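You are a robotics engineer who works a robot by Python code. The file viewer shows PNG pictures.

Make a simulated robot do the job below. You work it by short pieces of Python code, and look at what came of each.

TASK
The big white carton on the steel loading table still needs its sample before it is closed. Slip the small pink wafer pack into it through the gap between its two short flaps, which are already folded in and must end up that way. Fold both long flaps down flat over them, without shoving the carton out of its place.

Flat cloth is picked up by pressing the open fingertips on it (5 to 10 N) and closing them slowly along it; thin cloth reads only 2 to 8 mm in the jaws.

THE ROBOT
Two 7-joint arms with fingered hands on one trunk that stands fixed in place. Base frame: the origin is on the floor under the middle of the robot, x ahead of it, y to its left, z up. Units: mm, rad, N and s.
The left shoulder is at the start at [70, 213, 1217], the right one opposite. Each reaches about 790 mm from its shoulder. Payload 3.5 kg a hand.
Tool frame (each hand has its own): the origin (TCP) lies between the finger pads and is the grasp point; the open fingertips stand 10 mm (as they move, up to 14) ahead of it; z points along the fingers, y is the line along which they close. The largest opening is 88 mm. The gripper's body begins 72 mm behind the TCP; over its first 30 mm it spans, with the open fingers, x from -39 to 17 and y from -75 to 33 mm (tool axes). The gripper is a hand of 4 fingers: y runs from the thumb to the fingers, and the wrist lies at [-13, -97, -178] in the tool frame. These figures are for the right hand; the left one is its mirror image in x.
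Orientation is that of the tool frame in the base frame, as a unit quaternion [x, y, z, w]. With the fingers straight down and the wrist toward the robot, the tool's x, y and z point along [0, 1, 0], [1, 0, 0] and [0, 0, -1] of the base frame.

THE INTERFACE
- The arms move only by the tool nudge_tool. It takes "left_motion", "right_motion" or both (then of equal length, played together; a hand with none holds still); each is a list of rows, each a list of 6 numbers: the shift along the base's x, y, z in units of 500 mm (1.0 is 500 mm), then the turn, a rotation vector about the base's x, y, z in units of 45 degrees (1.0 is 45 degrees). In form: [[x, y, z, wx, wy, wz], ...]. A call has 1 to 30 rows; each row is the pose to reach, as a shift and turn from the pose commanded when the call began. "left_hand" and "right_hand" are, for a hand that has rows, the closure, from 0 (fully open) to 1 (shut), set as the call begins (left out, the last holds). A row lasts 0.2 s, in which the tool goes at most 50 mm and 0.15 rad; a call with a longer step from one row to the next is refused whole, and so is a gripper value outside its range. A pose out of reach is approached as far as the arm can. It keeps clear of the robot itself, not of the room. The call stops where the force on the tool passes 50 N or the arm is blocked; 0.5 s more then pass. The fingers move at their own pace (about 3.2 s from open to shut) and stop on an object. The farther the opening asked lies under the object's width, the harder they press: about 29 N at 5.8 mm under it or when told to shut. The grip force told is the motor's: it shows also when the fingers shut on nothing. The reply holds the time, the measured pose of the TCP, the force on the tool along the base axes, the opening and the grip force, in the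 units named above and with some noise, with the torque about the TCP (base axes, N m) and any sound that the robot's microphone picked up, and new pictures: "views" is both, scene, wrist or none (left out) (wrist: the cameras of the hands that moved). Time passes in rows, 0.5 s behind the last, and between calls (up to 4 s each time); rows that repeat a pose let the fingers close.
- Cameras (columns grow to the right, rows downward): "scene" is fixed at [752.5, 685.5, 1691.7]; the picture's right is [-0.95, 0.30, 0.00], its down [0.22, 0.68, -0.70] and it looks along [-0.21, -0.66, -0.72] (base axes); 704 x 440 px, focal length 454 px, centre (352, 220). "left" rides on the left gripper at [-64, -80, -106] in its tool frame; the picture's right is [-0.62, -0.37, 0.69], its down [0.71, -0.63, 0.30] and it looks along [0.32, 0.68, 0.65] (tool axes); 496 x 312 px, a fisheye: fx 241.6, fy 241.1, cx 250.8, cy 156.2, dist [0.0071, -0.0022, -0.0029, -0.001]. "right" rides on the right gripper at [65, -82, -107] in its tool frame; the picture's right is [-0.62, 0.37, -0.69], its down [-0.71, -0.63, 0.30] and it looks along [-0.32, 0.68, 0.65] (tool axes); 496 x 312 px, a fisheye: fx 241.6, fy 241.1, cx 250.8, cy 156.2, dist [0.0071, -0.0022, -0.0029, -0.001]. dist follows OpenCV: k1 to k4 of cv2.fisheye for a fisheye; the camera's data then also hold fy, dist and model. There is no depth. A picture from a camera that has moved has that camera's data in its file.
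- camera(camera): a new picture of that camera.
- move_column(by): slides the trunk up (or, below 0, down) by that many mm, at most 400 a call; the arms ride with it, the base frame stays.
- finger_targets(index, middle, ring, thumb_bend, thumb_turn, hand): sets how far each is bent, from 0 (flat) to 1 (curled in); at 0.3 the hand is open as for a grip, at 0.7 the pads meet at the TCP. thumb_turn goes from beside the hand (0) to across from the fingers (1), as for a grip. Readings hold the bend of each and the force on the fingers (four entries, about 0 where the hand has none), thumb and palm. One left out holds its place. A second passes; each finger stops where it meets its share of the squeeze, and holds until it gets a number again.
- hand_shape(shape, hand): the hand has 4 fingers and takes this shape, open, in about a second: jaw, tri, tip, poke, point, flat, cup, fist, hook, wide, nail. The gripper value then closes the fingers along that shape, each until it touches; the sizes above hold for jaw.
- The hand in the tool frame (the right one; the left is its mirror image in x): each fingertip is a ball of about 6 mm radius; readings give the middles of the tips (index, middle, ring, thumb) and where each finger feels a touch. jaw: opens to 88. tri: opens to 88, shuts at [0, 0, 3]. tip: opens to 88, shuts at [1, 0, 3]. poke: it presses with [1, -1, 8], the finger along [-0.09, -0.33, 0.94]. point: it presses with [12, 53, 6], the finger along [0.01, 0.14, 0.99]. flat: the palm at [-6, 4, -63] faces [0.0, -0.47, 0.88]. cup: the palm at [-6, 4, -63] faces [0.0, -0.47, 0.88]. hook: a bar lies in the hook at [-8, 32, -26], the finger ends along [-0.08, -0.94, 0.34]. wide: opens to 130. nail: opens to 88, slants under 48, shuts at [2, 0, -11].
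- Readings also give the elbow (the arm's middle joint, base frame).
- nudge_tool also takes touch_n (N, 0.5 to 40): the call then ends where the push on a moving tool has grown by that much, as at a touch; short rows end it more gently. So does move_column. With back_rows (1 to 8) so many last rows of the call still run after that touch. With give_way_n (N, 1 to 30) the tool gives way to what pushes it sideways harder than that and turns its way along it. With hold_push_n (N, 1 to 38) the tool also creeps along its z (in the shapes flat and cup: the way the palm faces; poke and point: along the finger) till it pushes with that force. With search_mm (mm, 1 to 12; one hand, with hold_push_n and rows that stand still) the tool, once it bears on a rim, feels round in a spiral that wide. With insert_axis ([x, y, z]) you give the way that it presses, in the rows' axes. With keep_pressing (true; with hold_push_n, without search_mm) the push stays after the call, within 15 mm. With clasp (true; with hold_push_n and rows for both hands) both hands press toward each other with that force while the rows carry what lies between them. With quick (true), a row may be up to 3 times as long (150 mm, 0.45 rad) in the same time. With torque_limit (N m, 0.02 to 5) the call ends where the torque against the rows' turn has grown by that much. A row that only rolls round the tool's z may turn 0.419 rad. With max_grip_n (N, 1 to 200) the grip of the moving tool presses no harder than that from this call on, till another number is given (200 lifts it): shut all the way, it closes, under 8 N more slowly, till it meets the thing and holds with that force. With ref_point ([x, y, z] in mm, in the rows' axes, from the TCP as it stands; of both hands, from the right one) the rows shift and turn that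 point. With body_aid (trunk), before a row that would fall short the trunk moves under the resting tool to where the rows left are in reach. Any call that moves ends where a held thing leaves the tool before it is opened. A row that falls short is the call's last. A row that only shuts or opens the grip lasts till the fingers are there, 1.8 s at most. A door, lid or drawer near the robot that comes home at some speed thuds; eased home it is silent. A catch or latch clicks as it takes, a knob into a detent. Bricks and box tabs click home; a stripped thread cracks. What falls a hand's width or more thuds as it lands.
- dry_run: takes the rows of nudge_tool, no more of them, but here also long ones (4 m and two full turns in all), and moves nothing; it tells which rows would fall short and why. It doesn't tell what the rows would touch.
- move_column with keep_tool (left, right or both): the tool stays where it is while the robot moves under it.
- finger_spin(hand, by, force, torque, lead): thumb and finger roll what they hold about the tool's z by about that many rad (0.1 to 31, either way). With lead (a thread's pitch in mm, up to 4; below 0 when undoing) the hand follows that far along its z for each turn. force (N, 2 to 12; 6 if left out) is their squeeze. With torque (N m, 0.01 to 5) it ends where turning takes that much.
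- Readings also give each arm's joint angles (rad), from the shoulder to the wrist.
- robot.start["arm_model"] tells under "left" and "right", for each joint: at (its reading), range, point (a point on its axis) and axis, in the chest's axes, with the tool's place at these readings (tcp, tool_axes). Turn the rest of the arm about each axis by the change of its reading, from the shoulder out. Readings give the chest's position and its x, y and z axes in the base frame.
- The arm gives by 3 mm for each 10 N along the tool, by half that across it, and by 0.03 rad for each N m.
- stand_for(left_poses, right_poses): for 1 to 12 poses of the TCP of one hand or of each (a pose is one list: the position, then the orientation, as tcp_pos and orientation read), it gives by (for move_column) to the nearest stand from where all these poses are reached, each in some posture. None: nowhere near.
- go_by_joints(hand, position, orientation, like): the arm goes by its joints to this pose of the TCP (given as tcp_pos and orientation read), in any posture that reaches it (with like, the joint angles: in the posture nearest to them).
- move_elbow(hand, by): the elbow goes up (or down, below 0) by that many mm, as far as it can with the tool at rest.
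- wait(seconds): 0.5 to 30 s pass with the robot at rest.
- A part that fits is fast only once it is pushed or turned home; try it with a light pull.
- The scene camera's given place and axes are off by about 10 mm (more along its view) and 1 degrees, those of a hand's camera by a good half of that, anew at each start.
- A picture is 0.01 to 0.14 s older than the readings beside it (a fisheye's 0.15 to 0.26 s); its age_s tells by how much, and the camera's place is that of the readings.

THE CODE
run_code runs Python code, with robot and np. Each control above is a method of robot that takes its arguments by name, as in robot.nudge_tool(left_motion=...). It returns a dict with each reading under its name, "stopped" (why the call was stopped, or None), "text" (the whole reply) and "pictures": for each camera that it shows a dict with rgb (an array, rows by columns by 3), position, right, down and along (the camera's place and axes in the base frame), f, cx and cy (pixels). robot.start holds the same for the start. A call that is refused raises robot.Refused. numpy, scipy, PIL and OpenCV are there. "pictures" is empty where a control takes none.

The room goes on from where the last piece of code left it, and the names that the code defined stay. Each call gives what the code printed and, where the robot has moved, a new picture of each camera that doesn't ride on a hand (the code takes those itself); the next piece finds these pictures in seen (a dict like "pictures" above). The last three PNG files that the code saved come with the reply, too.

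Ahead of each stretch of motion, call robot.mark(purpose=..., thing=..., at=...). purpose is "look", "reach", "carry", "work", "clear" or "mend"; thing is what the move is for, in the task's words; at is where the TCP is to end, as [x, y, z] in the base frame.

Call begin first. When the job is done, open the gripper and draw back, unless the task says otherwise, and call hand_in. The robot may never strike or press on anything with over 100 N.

Request:
begin()

```text
The code runs in /workdir/runs/start0.
time: 0.0
left_tcp_pos: [471.1, 306.2, 1295.8]
left_orientation: [0.707, 0.707, -0.001, 0.0]
left_wrist_force: [-0.1, 0.1, 0.3]
left_wrist_torque: [-0.02, -0.01, -0.01]
left_grip_width: 87.6
left_grasp_force: 0.0
left_shape: jaw
left_bend: [0.3, 0.3, 0.3, 0.3, 0.97]
left_finger forces: [0.0, 0.1, 0.0, 0.0, 0.0, 0.0]
left_fingertips: [[-5.2, 49.3, 1.8], [8.8, 50.1, 2.7], [22.6, 49.8, 0.2], [-0.4, -49.9, 0.7]]
left_joint angles: [2.901, -0.267, -0.887, 1.726, -1.004, -0.578, 0.175]
left_elbow: [159.0, 156.8, 1496.4]
right_tcp_pos: [530.4, -187.1, 1266.2]
right_orientation: [0.707, 0.707, -0.001, -0.001]
right_wrist_force: [-0.7, 0.6, 0.3]
right_wrist_torque: [0.01, -0.02, -0.02]
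right_grip_width: 88.0
right_grasp_force: 0.0
right_shape: jaw
right_bend: [0.3, 0.3, 0.3, 0.3, 0.97]
right_finger forces: [0.1, 0.0, 0.0, 0.0, 0.0, 0.0]
right_fingertips: [[4.8, 48.6, 1.8], [-9.4, 49.3, 3.6], [-23.6, 49.6, 0.1], [-0.1, -49.7, 0.8]]
right_joint angles: [2.798, 0.415, 0.712, 1.648, 0.935, -0.48, -0.414]
right_elbow: [184.1, -315.3, 1472.1]
trunk travel left (down, up): [-780.0, 60.0]
chest position: [2.4, 0.4, 1216.2]
chest axes: [[1.0, 0.0, -0.0025], [0.0, 1.0, 0.0001], [0.0025, -0.0001, 1.0]]
at 0 s; pictures: scene
```

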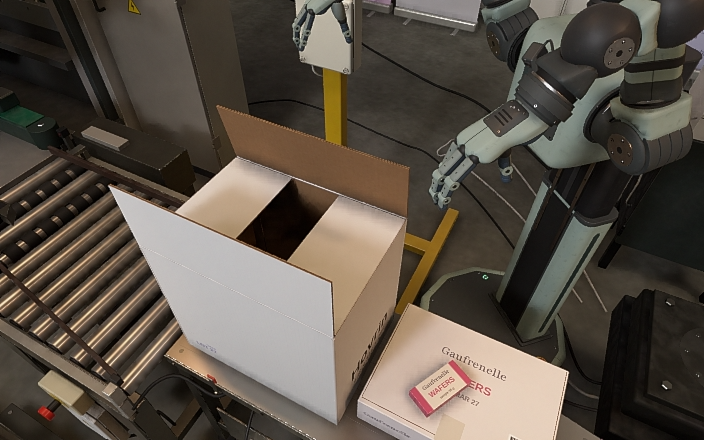

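```python
from PIL import Image
import json
print(robot.start.keys())
P={}
for c in ['scene','left','right']:
    r=robot.camera(camera=c)
    p=r['pictures'][c]; P[c]=p
    print(c,{k:v for k,v in p.items() if k!='rgb'})
    im=Image.fromarray(p['rgb']); im=im.resize((im.width*2,im.height*2),Image.LANCZOS); im.save(f'{c}0.png')
print(robot.start['arm_model'])
```

```text
dict_keys(['stopped', 'text', 'time', 'left_tcp_pos', 'left_orientation', 'left_wrist_force', 'left_wrist_torque', 'left_grip_width', 'left_grasp_force', 'left_shape', 'left_bend', 'left_finger forces', 'left_fingertips', 'left_joint angles', 'left_elbow', 'right_tcp_pos', 'right_orientation', 'right_wrist_force', 'right_wrist_torque', 'right_grip_width', 'right_grasp_force', 'right_shape', 'right_bend', 'right_finger forces', 'right_fingertips', 'right_joint angles', 'right_elbow', 'trunk travel left (down, up)', 'chest position', 'chest axes', 'pictures', 'arm_model'])
scene {'position': array([ 752.5,  685.5, 1691.7]), 'right': array([-0.9529,  0.3033,  0.    ]), 'down': array([ 0.2179,  0.6845, -0.6957]), 'along': array([-0.211 , -0.6629, -0.7183]), 'f': 454.5, 'cx': 352.0, 'cy': 220.0, 'age_s': 0.076}
left {'position': array([ 390.5,  241.3, 1402.4]), 'right': array([-0.3691, -0.6197, -0.6926]), 'down': array([-0.6296,  0.7149, -0.3041]), 'along': array([ 0.6836,  0.3239, -0.6541]), 'f': 241.6, 'cx': 250.8, 'cy': 156.2, 'fy': 241.1, 'dist': array([ 0.0071, -0.0022, -0.0029, -0.001 ]), 'model': 'fisheye', 'age_s': 0.21}
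right {'position': array([ 448.2, -121.5, 1373.6]), 'right': array([ 0.3692, -0.6206,  0.6919]), 'down': array([-0.6298, -0.7145, -0.3047]), 'along': array([ 0.6834, -0.3232, -0.6546]), 'f': 241.6, 'cx': 250.8, 'cy': 156.2, 'fy': 241.1, 'dist': array([ 0.0071, -0.0022, -0.0029, -0.001 ]), 'model': 'fisheye', 'age_s': 0.237}
{'left': {'at': [2.90126, -0.26669, -0.8875, 1.72561, -1.00356, -0.5777, 0.17401], 'range': [[-1.15192, 2.96706], [-0.40143, 2.56563], [-2.56563, 2.56563], [0.03491, 2.51327], [-1.46608, 1.46608], [-2.00713, 2.00713], [-3.00197, 3.00197]], 'point': [[66.9, 145.5, 0.3], [66.9, 213.0, 0.3], [87.0, 189.7, 83.3], [153.1, 156.9, 278.4], [299.6, 325.5, 284.3], [367.3, 318.7, 259.6], [400.5, 318.7, 215.8]], 'axis': [[0.0, -1.0, 0.0001], [-0.9719, 0.0, 0.2355], [-0.2272, 0.2634, -0.9376], [-0.7145, 0.6091, 0.3442], [0.3265, -0.1448, 0.934], [-0.138, -0.9849, -0.1045], [-0.605, 0.0003, 0.7962]], 'slides': [False, False, False, False, False, False, False], 'tcp': [464.9, 306.0, 82.2], 'tool_axes': [[0.0002, 1.0, -0.0002], [1.0, -0.0002, 0.004], [0.004, -0.0002, -1.0]]}, 'right': {'at': [2.79724, 0.41574, 0.71175, 1.64811, 0.9355, -0.47962, -0.41364], 'range': [[-1.15192, 2.96706], [-0.40143, 2.56563], [-2.56563, 2.56563], [0.03491, 2.51327], [-1.46608, 1.46608], [-2.00713, 2.00713], [-3.00197, 3.00197]], 'point': [[66.9, -145.3, 0.3], [66.9, -212.8, 0.4], [94.1, -248.5, 76.7], [180.6, -314.7, 254.5], [363.1, -186.0, 263.5], [426.3, -199.4, 230.9], [459.5, -199.5, 187.1]], 'axis': [[0.0, -1.0, 0.0001], [0.9422, 0.0, -0.3352], [0.3066, -0.4038, 0.8619], [-0.5129, 0.6927, 0.507], [-0.3677, 0.3565, -0.8589], [-0.32, -0.9157, -0.243], [0.605, -0.0001, -0.7962]], 'slides': [False, False, False, False, False, False, False], 'tcp': [523.8, -186.9, 53.4], 'tool_axes': [[0.0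, 1.0, -0.0002], [1.0, 0.0, 0.004], [0.004, -0.0002, -1.0]]}}
at 0 s; pictures: scene0.png, left0.png, right0.png
```

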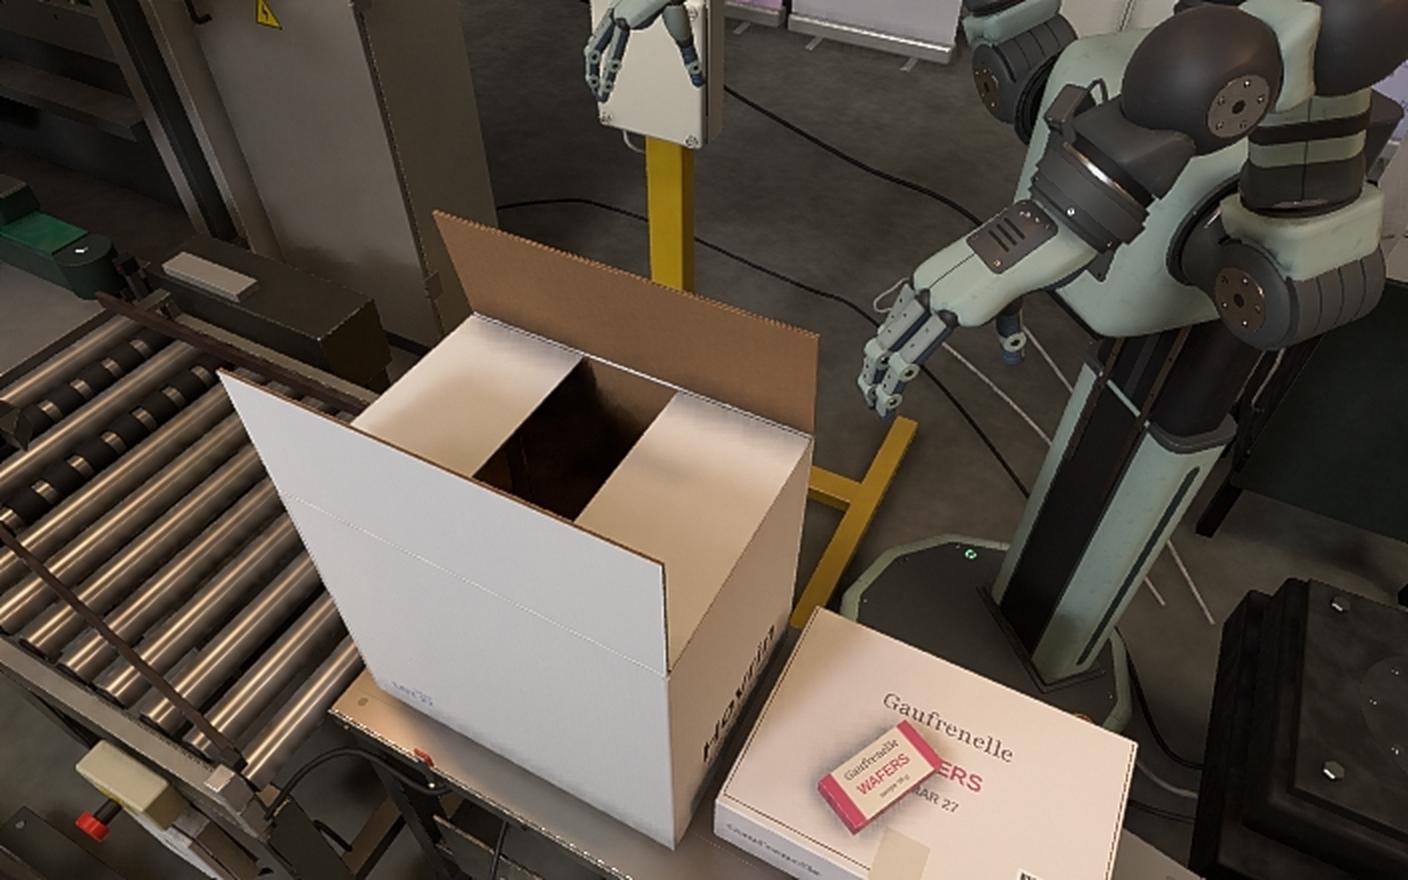

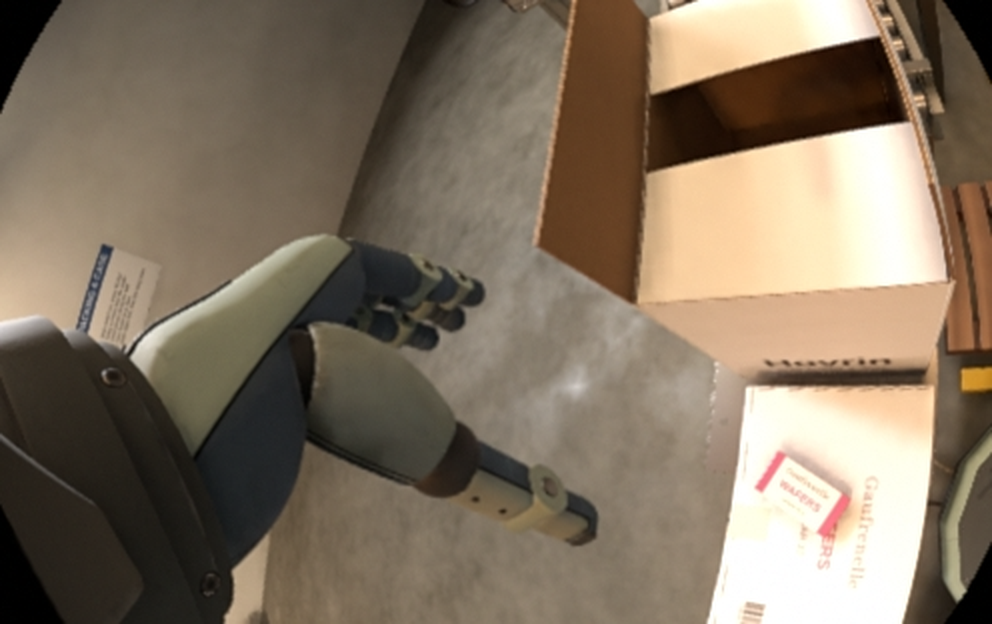

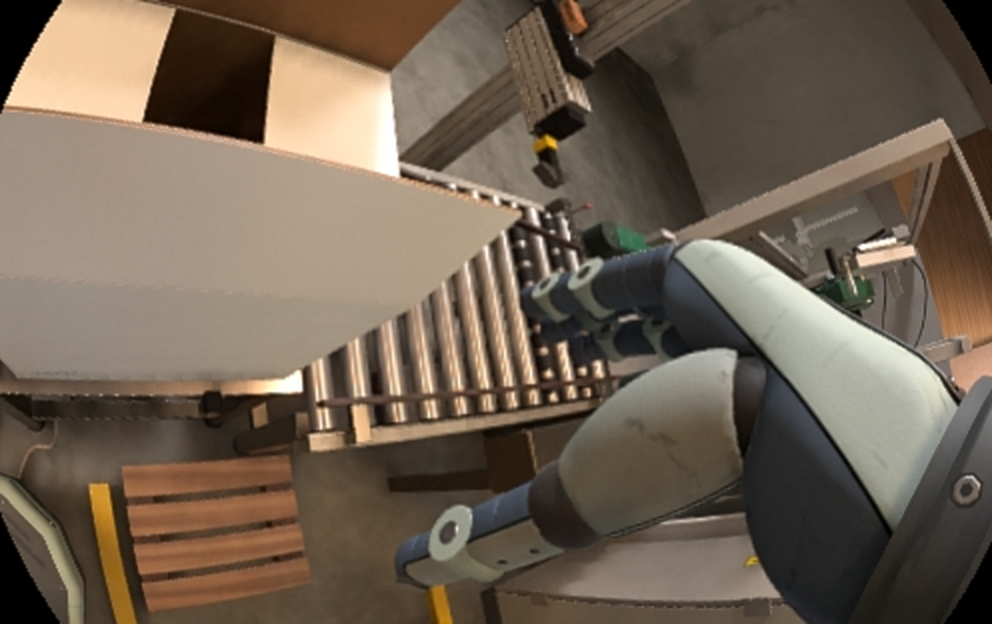

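```python
import cv2
from scipy.spatial.transform import Rotation as Rot
np.set_printoptions(precision=3,suppress=True,linewidth=160)
def ray(p,u,v):
    if p.get('model')=='fisheye':
        x=(u-p['cx'])/p['f']; y=(v-p['cy'])/p['fy']; td=np.hypot(x,y); k=p['dist']; t=td
        for _ in range(20):
            f=t*(1+k[0]*t**2+k[1]*t**4+k[2]*t**6+k[3]*t**8)-td
            df=1+3*k[0]*t**2+5*k[1]*t**4+7*k[2]*t**6+9*k[3]*t**8
            t-=f/df
        d=np.array([x/td*np.sin(t),y/td*np.sin(t),np.cos(t)])
    else:
        d=np.array([(u-p['cx'])/p['f'],(v-p['cy'])/p['f'],1.])
    w=d[0]*p['right']+d[1]*p['down']+d[2]*p['along']
    return np.array(p['position'],float),w/np.linalg.norm(w)
def proj(p,X):
    d=np.array(X,float)-p['position']; x,y,z=d@p['right'],d@p['down'],d@p['along']
    if p.get('model')=='fisheye':
        r=np.hypot(x,y); t=np.arctan2(r,z); k=p['dist']; td=t*(1+k[0]*t**2+k[1]*t**4+k[2]*t**6+k[3]*t**8)
        return np.array([p['cx']+p['f']*td*x/r,p['cy']+p['fy']*td*y/r])
    return np.array([p['cx']+p['f']*x/z,p['cy']+p['f']*y/z])
def tri(obs):
    A=np.zeros((3,3));b=np.zeros(3);rs=[]
    for p,u,v in obs:
        o,d=ray(p,u,v);M=np.eye(3)-np.outer(d,d);A+=M;b+=M@o;rs.append((o,M))
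    X=np.linalg.solve(A,b)
    return X,[round(float(np.linalg.norm(M@(X-o))),1) for o,M in rs]
def onz(p,u,v,z):
    o,d=ray(p,u,v);return o+d*(z-o[2])/d[2]
from PIL import ImageDraw
def crop(p,box,s,name,pts=None,grid=10,gamma=1.0):
    rgb=p['rgb']
    if gamma!=1: rgb=(255*(rgb/255.)**gamma).astype(np.uint8)
    im=Image.fromarray(rgb).crop(box); im=im.resize((im.width*s,im.height*s),Image.BICUBIC)
    d=ImageDraw.Draw(im)
    for x in range((box[0]//grid+1)*grid,box[2],grid):
        X=(x-box[0]+.5)*s; d.line([X,0,X,8],fill=(0,255,255)); 
        if x%(2*grid)==0: d.text((X+2,8),str(x),fill=(0,255,255))
    for y in range((box[1]//grid+1)*grid,box[3],grid):
        Y=(y-box[1]+.5)*s; d.line([0,Y,8,Y],fill=(0,255,255)); 
        if y%(2*grid)==0: d.text((10,Y),str(y),fill=(0,255,255))
    if pts is not None:
        for u,v in pts:
            X=(u-box[0]+.5)*s;Y=(v-box[1]+.5)*s; d.ellipse([X-3,Y-3,X+3,Y+3],outline=(0,255,0))
    im.save(name)
S,L,R=P['scene'],P['left'],P['right']
h=lambda a,b:(a/2-.5,b/2-.5)
pts={
'farflap_top_L':[(S,*h(663,563)),(L,*h(536,245))],
'far_hinge_L':[(S,*h(668,676)),(L,*h(637,304))],
'near_hinge_L':[(S,*h(812,437)),(L,*h(951,283))],
'farflap_top_R':[(S,*h(218,370))],
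'nearflap_top_R':[(S,*h(434,211)),(R,*h(522,213))],
'near_hinge_R':[(S,*h(474,314)),(R,*h(410,308))],
'gapL_near':[(S,*h(677,392)),(L,*h(911,122))],
'gapR_near':[(S,*h(585,357)),(L,*h(880,38))],
'pack1':[(S,*h(818,787)),(L,*h(779,452))],
'pack2':[(S,*h(904,720)),(L,*h(851,499))],
'pack3':[(S,*h(941,759)),(L,*h(827,537))],
'pack4':[(S,*h(854,826)),(L,*h(755,488))],
'fb1':[(S,*h(819,606)),(L,*h(934,387))],
'fb2':[(S,*h(715,801)),(L,*h(746,386))],
}
for k,o in pts.items():
    if len(o)>1: print(k,*tri(o))
crop(S,(390,340,490,430),10,'a.png')
crop(L,(360,210,450,290),10,'b.png')
```

```text
farflap_top_L [ 662.505  305.553 1163.477] [0.8, 0.8]
far_hinge_L [ 665.139  304.381 1007.348] [1.6, 1.6]
near_hinge_L [ 451.499  103.372 1029.094] [1.7, 1.7]
nearflap_top_R [ 766.665 -199.666 1166.074] [7.2, 7.2]
near_hinge_R [ 746.558 -218.069 1010.019] [10.5, 10.5]
gapL_near [ 562.4     -2.444 1025.714] [4.3, 4.3]
gapR_near [ 643.973  -85.096 1024.619] [7.3, 7.3]
pack1 [514.241 326.983 731.468] [3.4, 3.4]
pack2 [397.531 289.882 744.466] [4.6, 4.6]
pack3 [379.146 342.466 742.209] [4.8, 4.8]
pack4 [496.7   380.279 740.996] [2.9, 2.9]
fb1 [425.236 117.772 737.154] [2.4, 2.4]
fb2 [622.393 304.664 722.455] [2.6, 2.6]
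at 0 s; pictures: a.png, b.png
```

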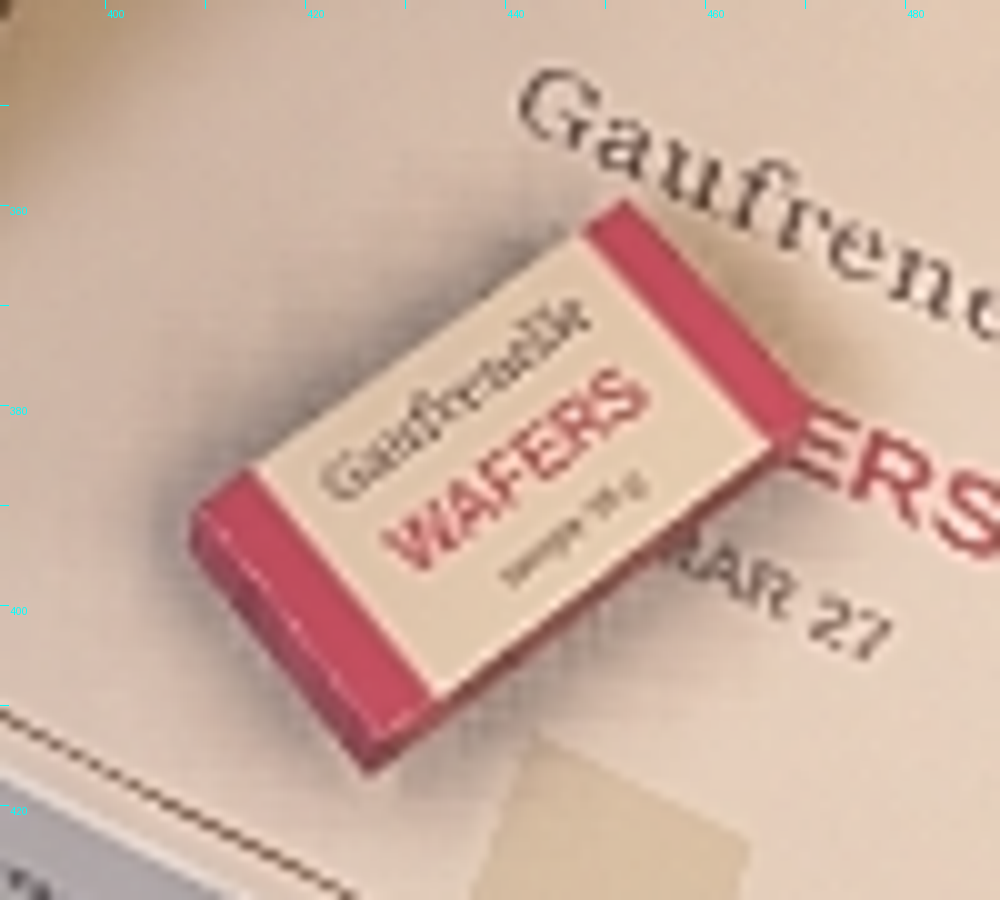

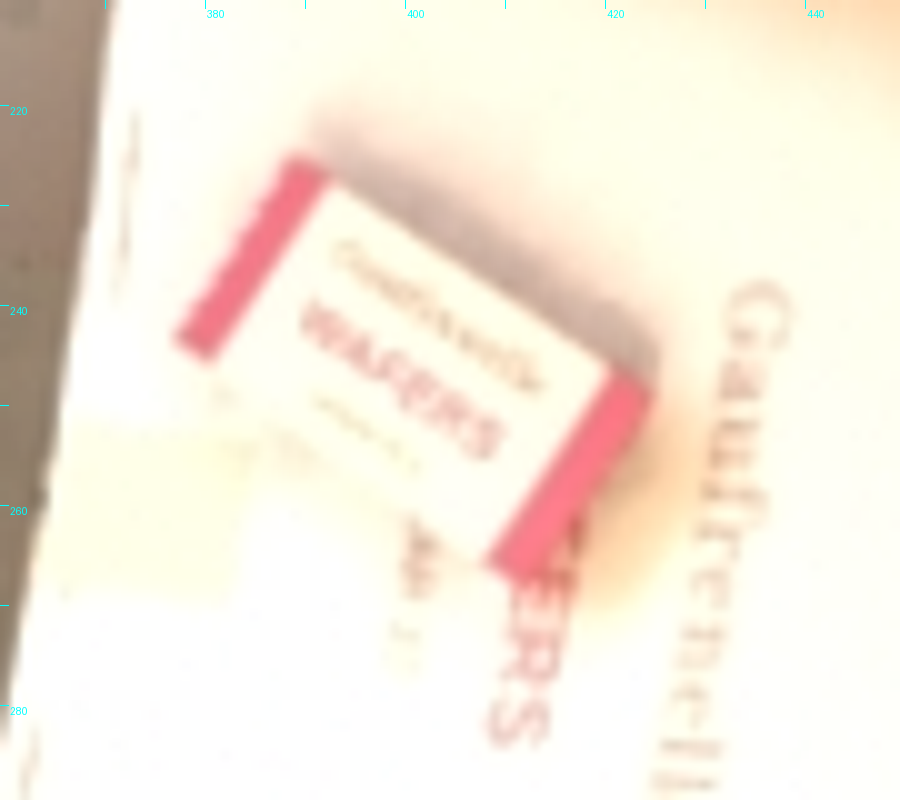

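```python
crop(S,(95,90,305,270),6,'a.png')
crop(S,(270,150,430,350),6,'b.png')
crop(S,(150,290,430,440),5,'c.png')
```

```text
at 0 s; pictures: a.png, b.png, c.png
```

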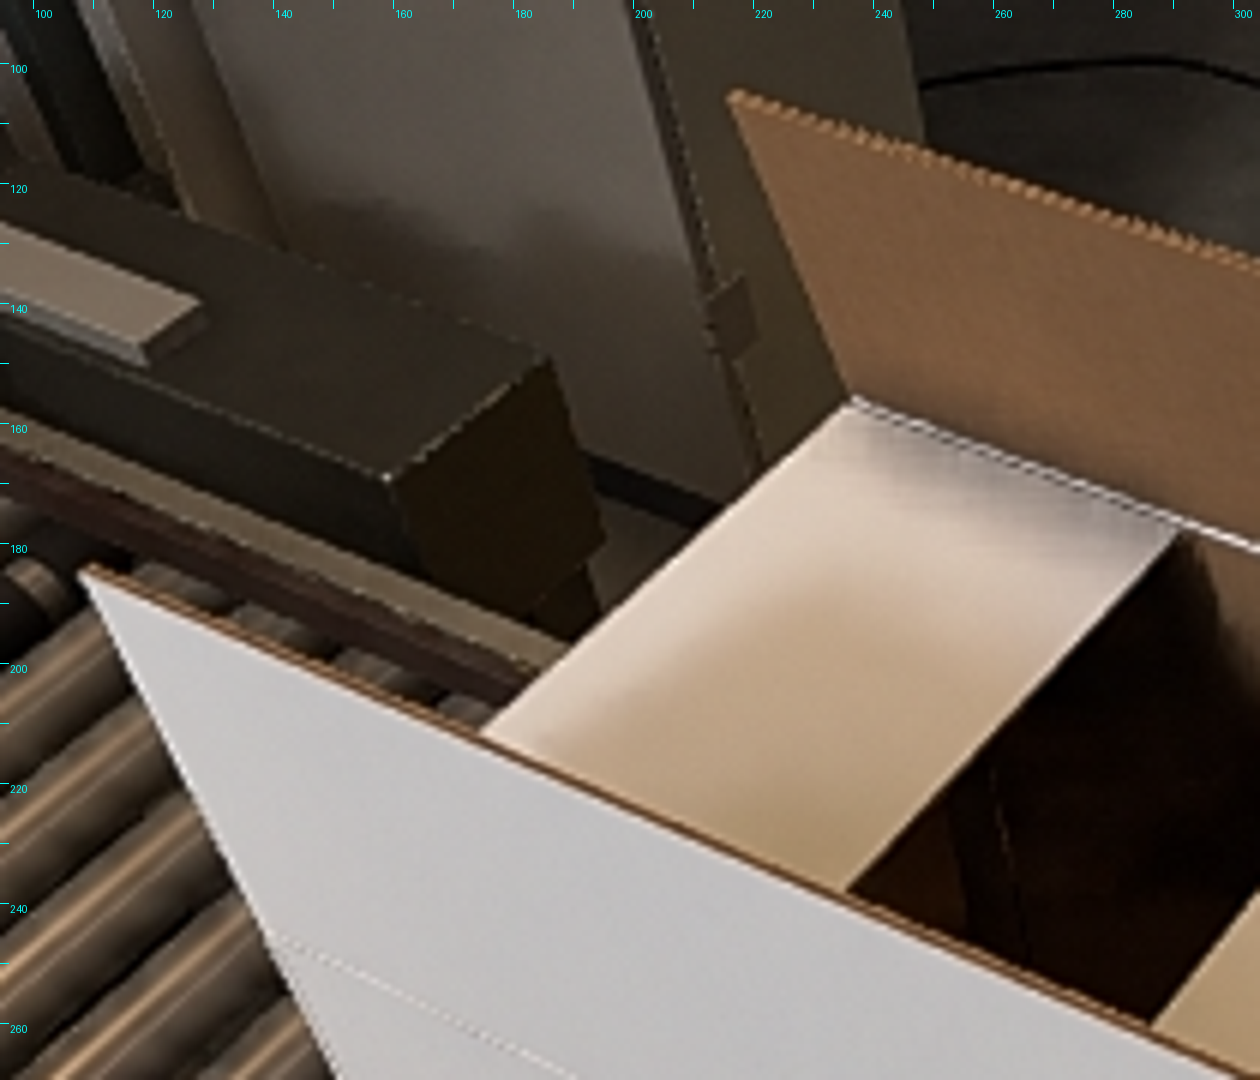

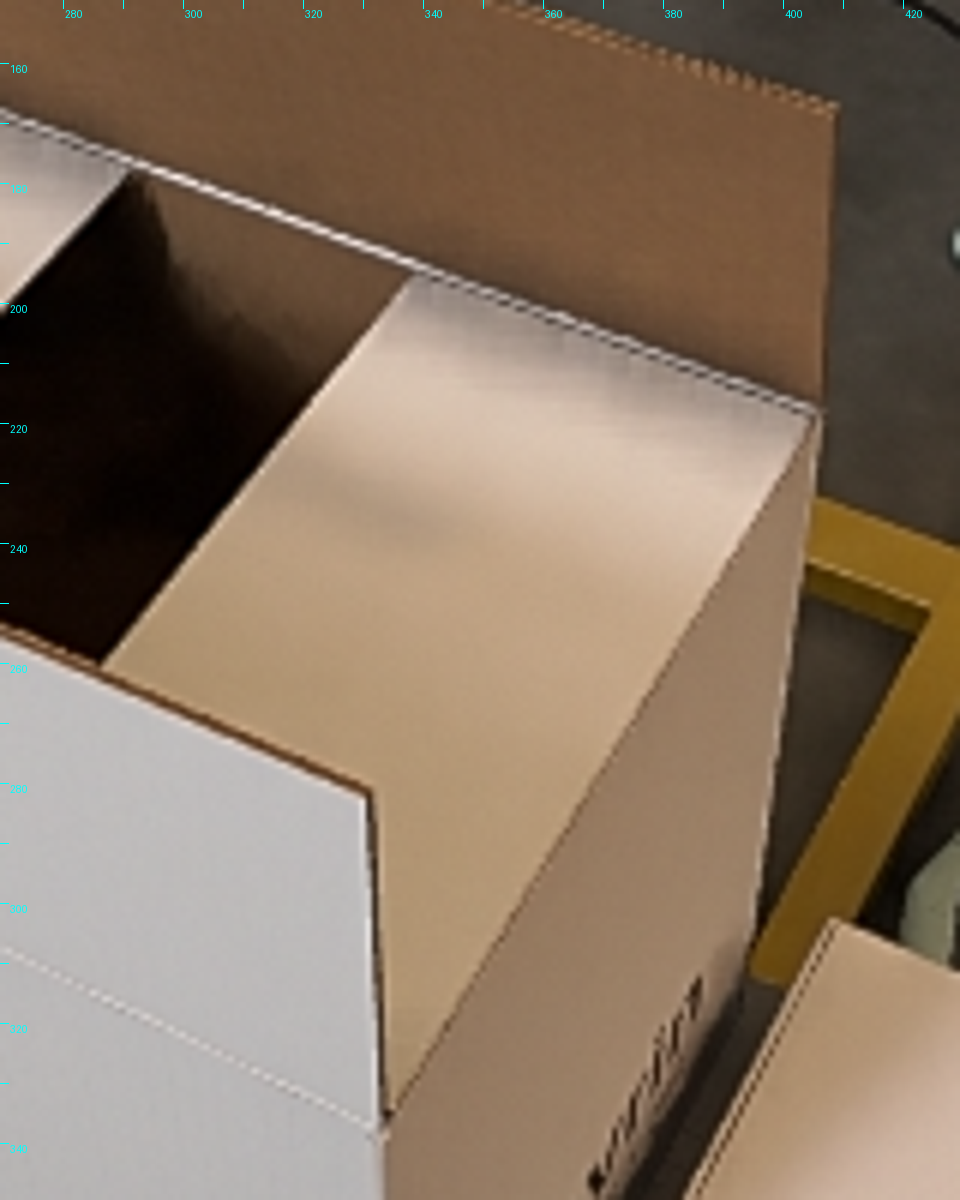

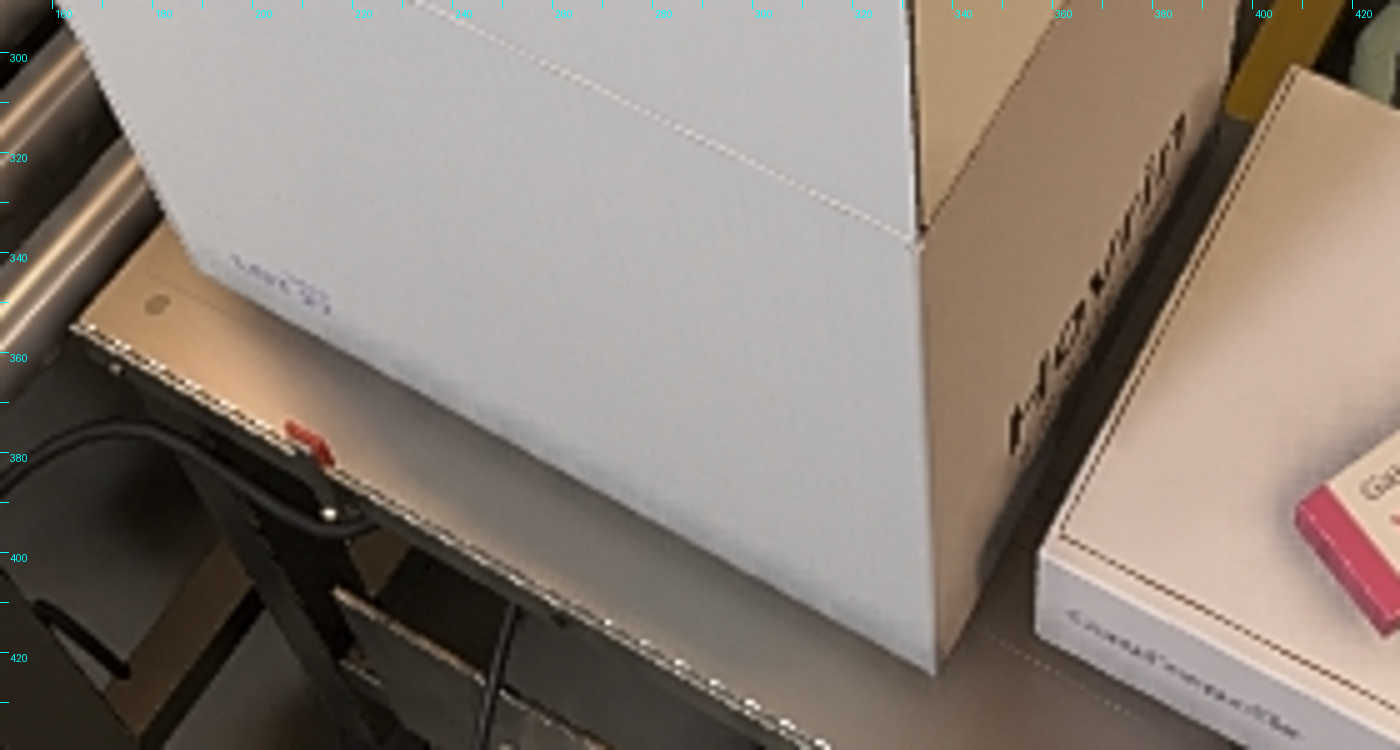

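```python
crop(L,(255,0,496,210),5,'a.png')
crop(R,(0,0,280,215),5,'b.png')
crop(L,(310,0,470,100),7,'c.png',gamma=0.45)
```

```text
at 0 s; pictures: a.png, b.png, c.png
```

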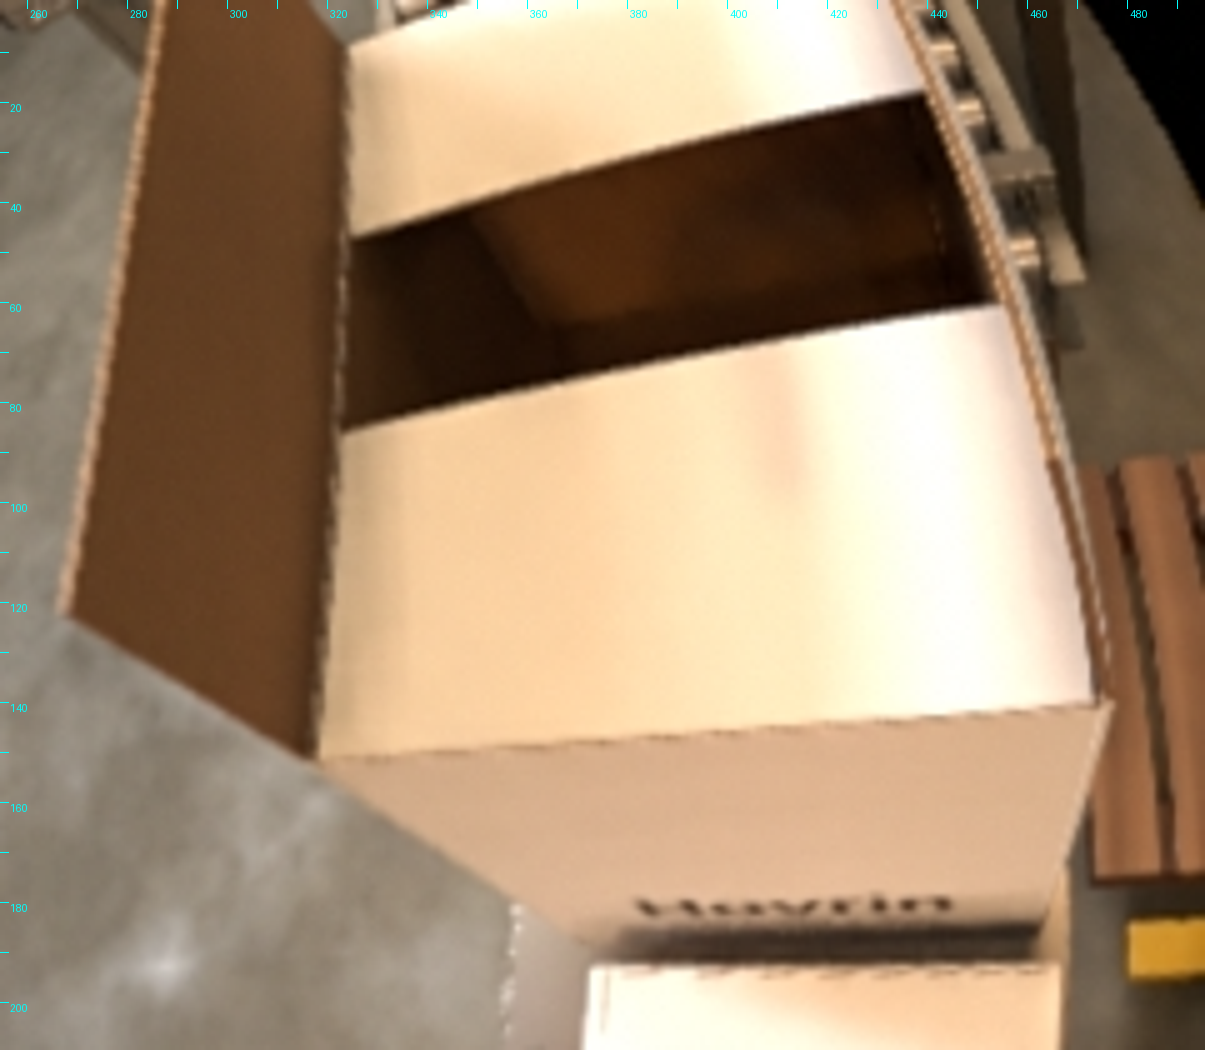

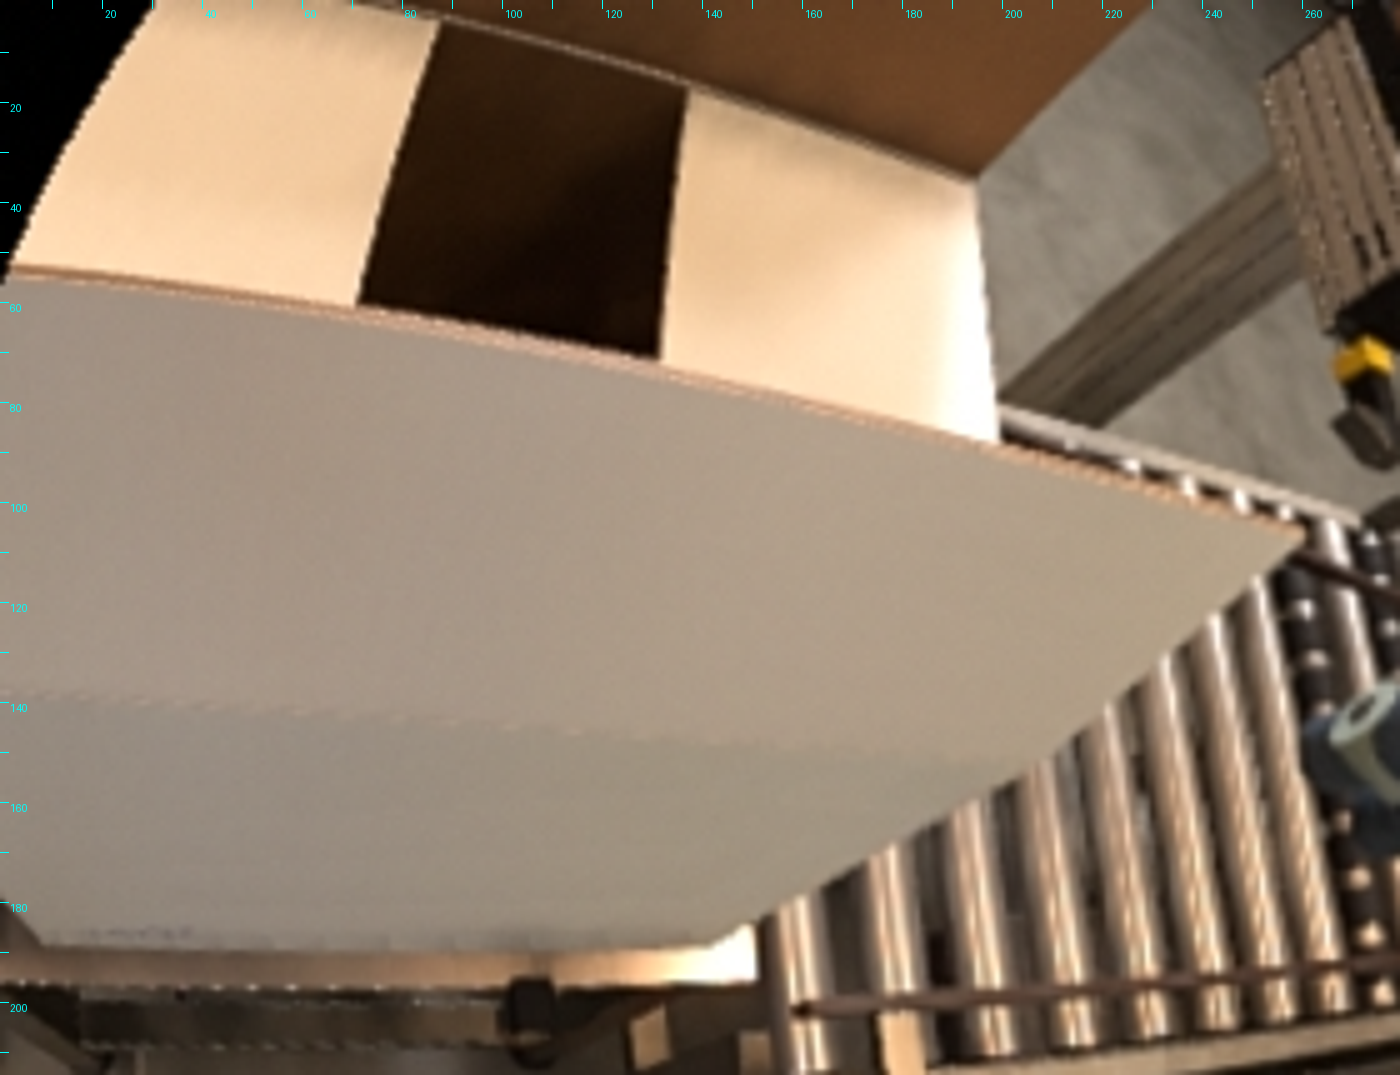

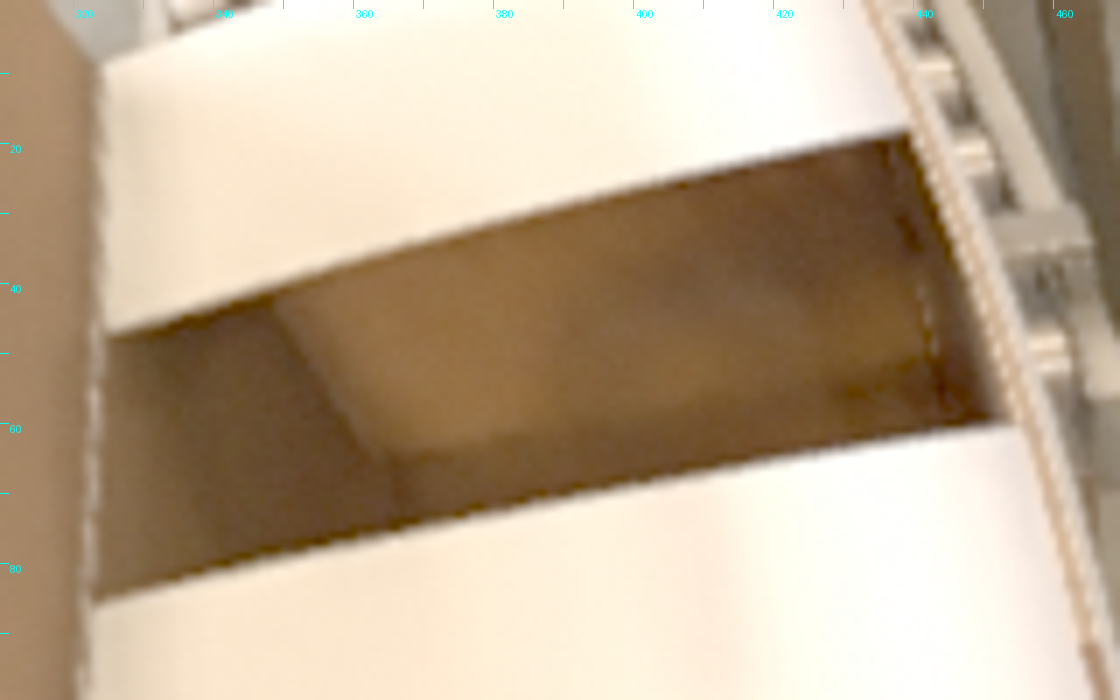

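```python
def tips(r,hand):
    Rm=Rot.from_quat(r[hand+'_orientation']); return np.array(r[hand+'_tcp_pos'])+Rm.apply(np.array(r[hand+'_fingertips']))
st=robot.start
tl,tr=tips(st,'left'),tips(st,'right')
crop(S,(280,0,530,220),5,'a.png',pts=[proj(S,x) for x in list(tl)+list(tr)])
crop(L,(160,110,320,290),6,'b.png',pts=[proj(L,x) for x in tl])
crop(R,(180,110,340,305),6,'c.png',pts=[proj(R,x) for x in tr])
print([proj(S,x) for x in list(tl)+list(tr)])
print([proj(L,x) for x in tl]);print([proj(R,x) for x in tr])
```

```text
[array([432.598, 191.443]), array([436.544, 199.147]), array([441.721, 204.856]), array([502.292, 177.857]), array([303.592,  54.578]), array([301.712,  52.392]), array([299.845,  47.748]), array([349.255,  46.248])]
[array([237.572, 147.969]), array([227.143, 160.964]), array([214.623, 172.729]), array([295.917, 272.633])]
[array([264.654, 148.711]), array([274.247, 162.167]), array([288.135, 173.257]), array([208.24 , 270.903])]
at 0 s; pictures: a.png, b.png, c.png
```

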